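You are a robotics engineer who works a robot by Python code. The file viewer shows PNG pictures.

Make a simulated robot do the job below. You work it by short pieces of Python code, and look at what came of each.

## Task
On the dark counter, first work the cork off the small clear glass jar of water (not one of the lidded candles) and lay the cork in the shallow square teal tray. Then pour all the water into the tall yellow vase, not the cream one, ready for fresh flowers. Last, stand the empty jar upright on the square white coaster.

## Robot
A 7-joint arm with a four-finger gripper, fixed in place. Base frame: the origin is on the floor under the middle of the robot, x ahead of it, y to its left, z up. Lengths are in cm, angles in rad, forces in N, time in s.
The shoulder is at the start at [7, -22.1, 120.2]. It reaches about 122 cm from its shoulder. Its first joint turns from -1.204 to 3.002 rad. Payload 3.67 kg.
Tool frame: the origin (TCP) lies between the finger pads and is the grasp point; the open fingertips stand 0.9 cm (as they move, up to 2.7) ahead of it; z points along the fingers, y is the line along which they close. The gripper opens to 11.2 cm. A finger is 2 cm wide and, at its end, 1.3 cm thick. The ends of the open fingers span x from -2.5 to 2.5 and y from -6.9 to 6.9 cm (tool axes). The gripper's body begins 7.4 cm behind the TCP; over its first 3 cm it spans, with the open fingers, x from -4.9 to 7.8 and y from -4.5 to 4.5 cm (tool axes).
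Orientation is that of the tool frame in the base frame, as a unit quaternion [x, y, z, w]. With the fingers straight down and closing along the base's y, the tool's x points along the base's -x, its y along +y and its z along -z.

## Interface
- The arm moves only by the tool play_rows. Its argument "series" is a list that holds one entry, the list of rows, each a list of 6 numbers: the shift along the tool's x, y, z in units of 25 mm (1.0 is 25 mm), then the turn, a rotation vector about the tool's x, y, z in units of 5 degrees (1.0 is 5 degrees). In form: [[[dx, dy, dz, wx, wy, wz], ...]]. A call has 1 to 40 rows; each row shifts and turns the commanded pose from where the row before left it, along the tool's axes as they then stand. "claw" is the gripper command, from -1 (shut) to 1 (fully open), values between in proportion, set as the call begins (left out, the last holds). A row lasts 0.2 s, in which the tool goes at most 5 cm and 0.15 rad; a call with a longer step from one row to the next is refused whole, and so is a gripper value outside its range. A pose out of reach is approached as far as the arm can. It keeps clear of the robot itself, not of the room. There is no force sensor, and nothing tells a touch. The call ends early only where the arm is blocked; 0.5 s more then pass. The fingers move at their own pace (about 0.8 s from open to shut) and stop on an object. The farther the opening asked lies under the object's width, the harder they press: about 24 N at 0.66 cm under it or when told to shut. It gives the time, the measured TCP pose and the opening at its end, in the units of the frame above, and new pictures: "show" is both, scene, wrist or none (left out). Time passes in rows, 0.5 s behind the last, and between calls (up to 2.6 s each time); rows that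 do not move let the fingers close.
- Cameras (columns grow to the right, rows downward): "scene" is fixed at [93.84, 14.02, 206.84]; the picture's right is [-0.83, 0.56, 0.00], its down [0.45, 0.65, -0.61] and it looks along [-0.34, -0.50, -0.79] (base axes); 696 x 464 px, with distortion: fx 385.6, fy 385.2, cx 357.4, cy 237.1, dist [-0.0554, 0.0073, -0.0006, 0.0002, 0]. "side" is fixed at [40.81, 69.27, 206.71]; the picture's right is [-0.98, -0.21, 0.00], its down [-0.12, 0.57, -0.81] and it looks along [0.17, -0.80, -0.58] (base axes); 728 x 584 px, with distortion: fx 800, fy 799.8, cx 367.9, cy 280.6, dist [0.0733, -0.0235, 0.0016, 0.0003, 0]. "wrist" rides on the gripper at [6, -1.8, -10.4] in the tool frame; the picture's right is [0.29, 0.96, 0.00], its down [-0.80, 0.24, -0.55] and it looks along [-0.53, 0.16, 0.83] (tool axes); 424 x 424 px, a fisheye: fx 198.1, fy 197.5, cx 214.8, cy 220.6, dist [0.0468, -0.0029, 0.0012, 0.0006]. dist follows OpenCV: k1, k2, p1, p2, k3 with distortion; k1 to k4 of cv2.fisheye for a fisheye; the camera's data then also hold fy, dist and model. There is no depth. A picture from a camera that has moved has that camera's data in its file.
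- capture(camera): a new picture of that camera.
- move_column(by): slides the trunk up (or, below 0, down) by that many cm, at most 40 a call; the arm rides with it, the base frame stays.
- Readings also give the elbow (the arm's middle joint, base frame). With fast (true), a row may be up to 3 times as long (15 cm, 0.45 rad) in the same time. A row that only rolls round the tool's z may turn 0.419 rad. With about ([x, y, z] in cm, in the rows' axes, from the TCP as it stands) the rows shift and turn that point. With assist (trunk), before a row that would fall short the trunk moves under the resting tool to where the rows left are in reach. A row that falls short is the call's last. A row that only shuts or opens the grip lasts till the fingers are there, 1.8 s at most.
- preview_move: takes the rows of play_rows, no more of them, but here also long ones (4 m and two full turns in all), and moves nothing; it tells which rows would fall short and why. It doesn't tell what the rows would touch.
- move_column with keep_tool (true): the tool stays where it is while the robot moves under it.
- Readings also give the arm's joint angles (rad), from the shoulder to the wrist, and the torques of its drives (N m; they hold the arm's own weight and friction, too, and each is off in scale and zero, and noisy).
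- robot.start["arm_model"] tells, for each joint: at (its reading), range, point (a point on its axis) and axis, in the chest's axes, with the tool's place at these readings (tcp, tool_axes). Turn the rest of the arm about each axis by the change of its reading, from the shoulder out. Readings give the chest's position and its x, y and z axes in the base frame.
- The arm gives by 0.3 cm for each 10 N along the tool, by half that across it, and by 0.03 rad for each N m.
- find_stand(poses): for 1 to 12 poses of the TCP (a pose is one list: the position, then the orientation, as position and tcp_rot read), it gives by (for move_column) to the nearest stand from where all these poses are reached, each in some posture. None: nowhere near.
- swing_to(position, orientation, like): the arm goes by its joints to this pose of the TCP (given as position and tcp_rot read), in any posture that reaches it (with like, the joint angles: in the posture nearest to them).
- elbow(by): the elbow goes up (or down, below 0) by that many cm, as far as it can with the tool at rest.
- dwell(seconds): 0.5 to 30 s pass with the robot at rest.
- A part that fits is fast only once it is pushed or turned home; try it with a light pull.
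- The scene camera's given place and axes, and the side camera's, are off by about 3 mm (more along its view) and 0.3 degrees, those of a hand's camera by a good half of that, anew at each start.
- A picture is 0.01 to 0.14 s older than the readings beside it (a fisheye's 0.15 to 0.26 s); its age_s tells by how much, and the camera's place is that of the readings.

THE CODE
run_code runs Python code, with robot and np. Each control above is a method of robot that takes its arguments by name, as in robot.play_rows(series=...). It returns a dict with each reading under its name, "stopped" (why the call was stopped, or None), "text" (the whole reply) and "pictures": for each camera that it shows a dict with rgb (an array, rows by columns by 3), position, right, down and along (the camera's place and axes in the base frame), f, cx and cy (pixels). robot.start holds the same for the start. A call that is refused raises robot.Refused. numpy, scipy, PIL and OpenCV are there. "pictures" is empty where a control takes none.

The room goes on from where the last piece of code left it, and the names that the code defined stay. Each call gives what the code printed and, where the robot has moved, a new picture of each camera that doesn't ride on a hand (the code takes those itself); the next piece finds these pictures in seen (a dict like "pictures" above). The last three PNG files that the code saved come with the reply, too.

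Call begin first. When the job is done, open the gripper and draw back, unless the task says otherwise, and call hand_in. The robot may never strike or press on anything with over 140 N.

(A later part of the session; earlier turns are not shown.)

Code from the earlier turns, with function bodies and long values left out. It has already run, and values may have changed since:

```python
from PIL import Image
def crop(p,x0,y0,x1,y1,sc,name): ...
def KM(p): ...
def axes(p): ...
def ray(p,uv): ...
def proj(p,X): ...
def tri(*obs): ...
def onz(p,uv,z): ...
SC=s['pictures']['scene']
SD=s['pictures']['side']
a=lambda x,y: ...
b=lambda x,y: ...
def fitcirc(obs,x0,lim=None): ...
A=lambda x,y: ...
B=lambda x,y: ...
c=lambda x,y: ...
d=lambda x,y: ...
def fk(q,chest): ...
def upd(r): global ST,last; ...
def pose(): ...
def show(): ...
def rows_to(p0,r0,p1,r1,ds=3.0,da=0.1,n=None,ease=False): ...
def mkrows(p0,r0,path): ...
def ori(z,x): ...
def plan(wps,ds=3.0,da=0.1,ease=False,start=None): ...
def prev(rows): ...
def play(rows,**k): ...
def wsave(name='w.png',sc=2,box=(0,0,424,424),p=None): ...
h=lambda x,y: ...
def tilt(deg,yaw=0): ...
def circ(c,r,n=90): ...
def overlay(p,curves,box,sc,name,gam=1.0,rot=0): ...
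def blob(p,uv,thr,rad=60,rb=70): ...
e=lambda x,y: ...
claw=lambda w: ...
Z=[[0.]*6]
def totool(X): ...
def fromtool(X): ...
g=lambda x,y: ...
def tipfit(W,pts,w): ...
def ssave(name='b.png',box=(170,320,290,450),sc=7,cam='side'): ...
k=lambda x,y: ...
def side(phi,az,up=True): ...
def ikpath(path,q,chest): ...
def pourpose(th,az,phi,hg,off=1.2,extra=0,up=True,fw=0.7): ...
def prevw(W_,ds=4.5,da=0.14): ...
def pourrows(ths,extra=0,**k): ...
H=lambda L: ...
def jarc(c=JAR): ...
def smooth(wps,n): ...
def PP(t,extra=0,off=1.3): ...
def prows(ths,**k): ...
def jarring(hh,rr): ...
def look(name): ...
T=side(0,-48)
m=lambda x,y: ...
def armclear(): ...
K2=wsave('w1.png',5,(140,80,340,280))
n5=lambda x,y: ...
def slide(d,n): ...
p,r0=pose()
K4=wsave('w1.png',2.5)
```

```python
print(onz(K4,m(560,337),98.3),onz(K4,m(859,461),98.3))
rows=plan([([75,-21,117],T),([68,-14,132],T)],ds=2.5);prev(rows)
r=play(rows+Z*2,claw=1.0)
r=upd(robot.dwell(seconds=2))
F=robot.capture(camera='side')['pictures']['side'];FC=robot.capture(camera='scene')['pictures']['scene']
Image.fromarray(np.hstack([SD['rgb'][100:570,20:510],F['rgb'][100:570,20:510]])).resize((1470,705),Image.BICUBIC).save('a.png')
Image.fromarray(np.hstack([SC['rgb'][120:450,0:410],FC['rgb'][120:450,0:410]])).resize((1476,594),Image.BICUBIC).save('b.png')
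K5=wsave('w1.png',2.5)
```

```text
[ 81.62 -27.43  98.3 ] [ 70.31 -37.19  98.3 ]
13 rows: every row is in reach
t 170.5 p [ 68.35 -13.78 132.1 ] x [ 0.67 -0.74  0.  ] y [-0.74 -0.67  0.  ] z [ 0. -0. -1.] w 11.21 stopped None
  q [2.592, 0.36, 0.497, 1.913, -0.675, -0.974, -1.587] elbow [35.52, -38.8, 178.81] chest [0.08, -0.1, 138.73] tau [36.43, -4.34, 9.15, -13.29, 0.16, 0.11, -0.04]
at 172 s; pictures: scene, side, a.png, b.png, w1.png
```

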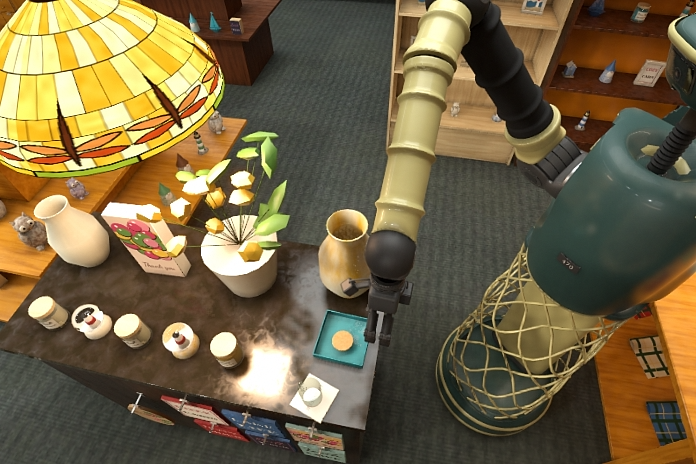

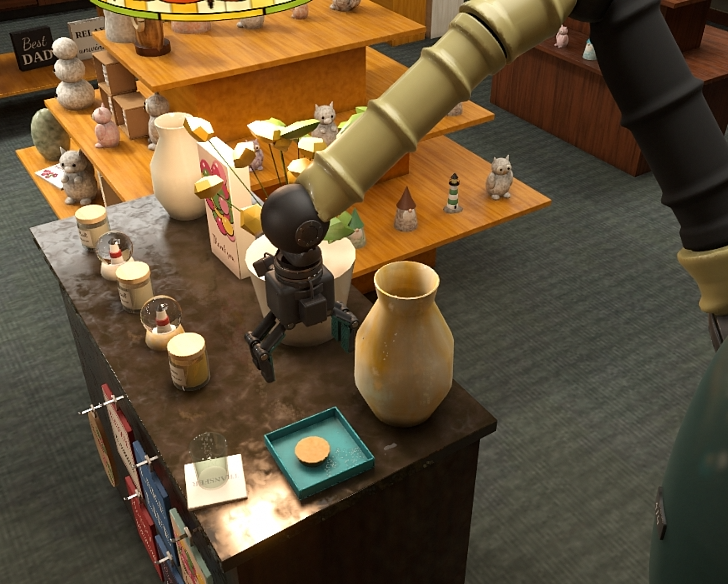

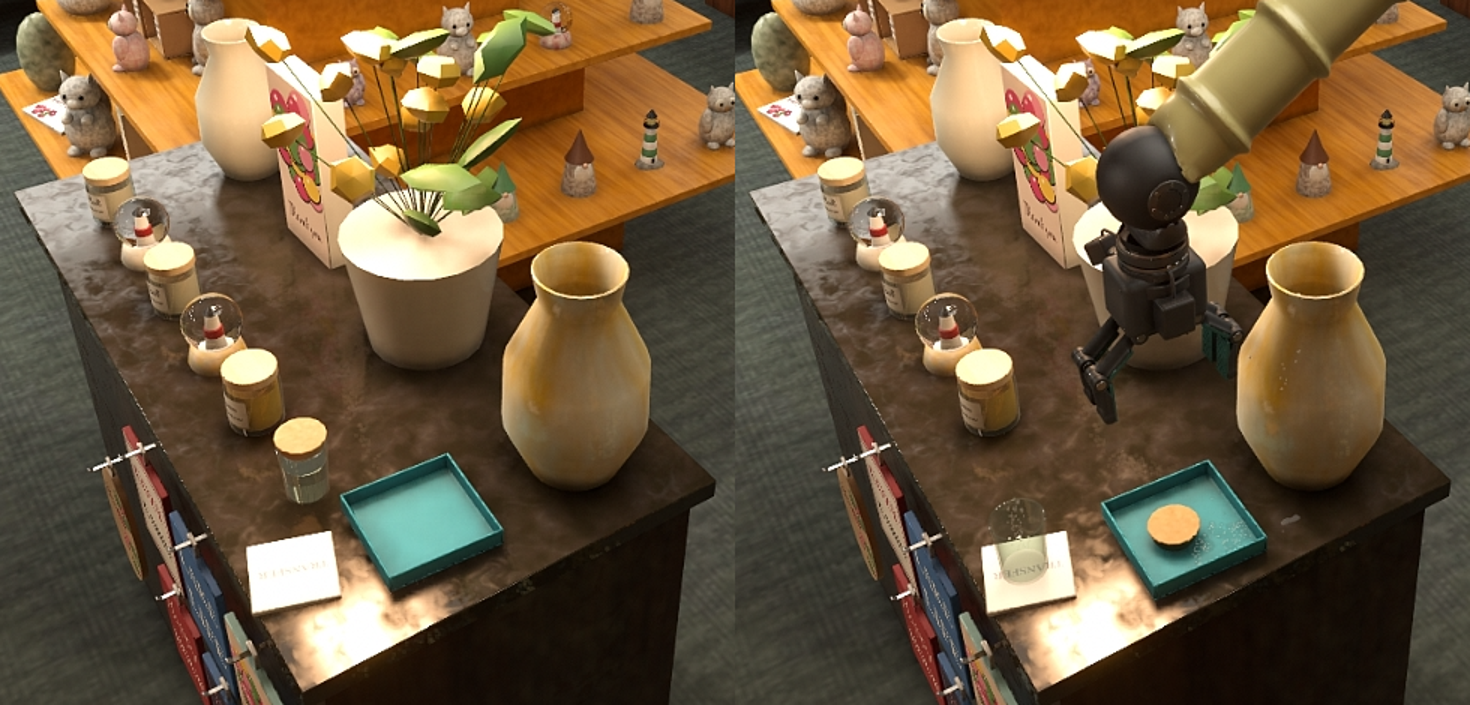

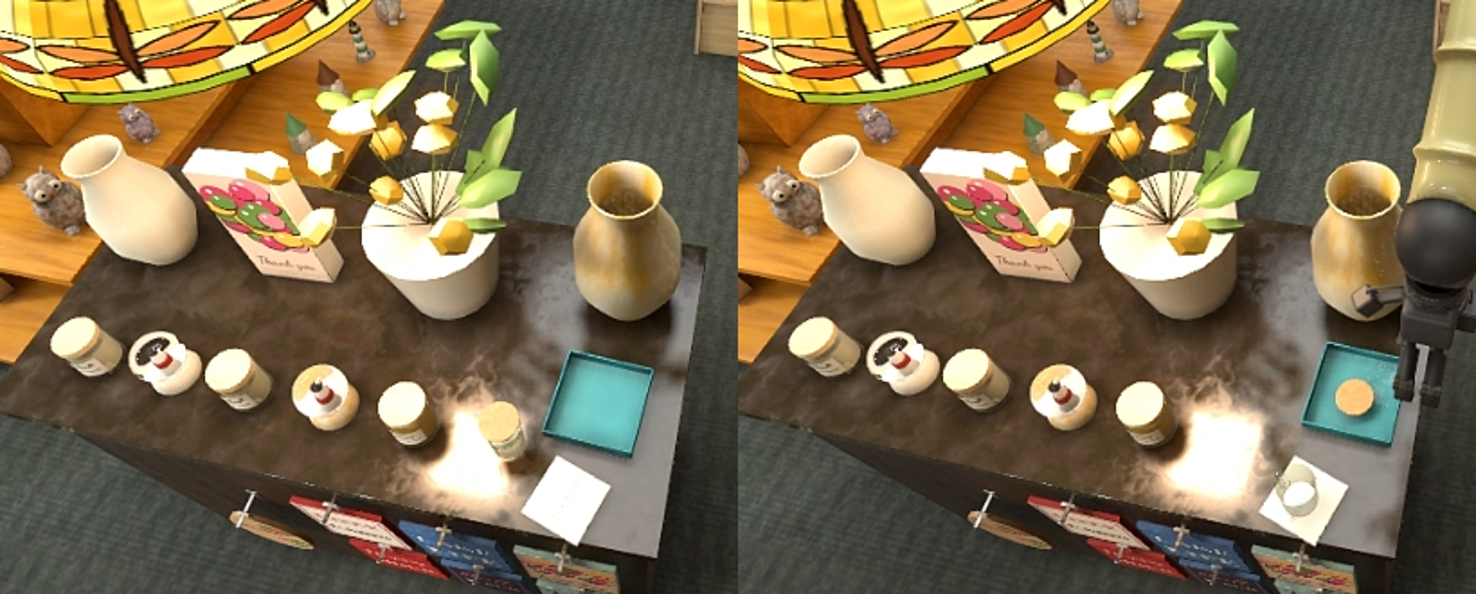

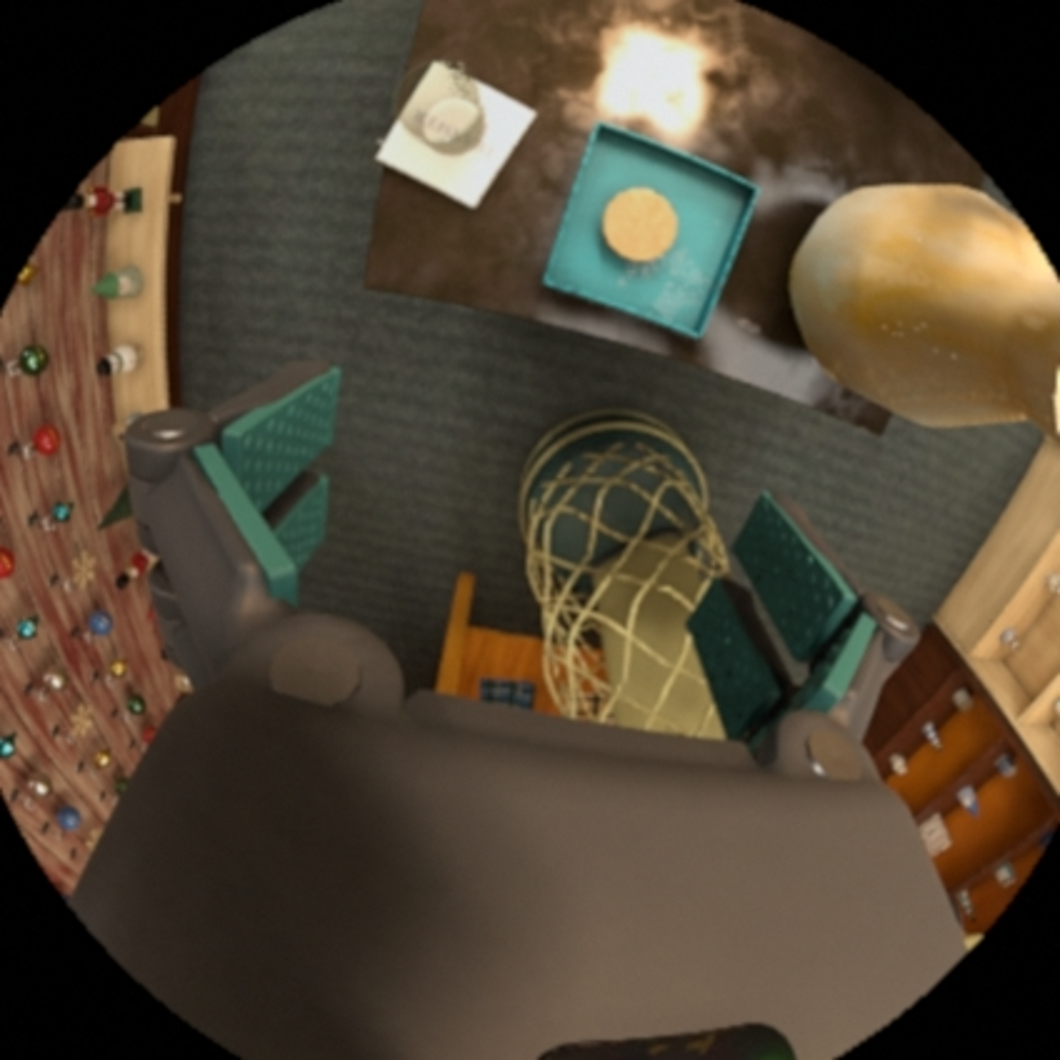

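Request:
hand_in()

```text
Handed in.
```

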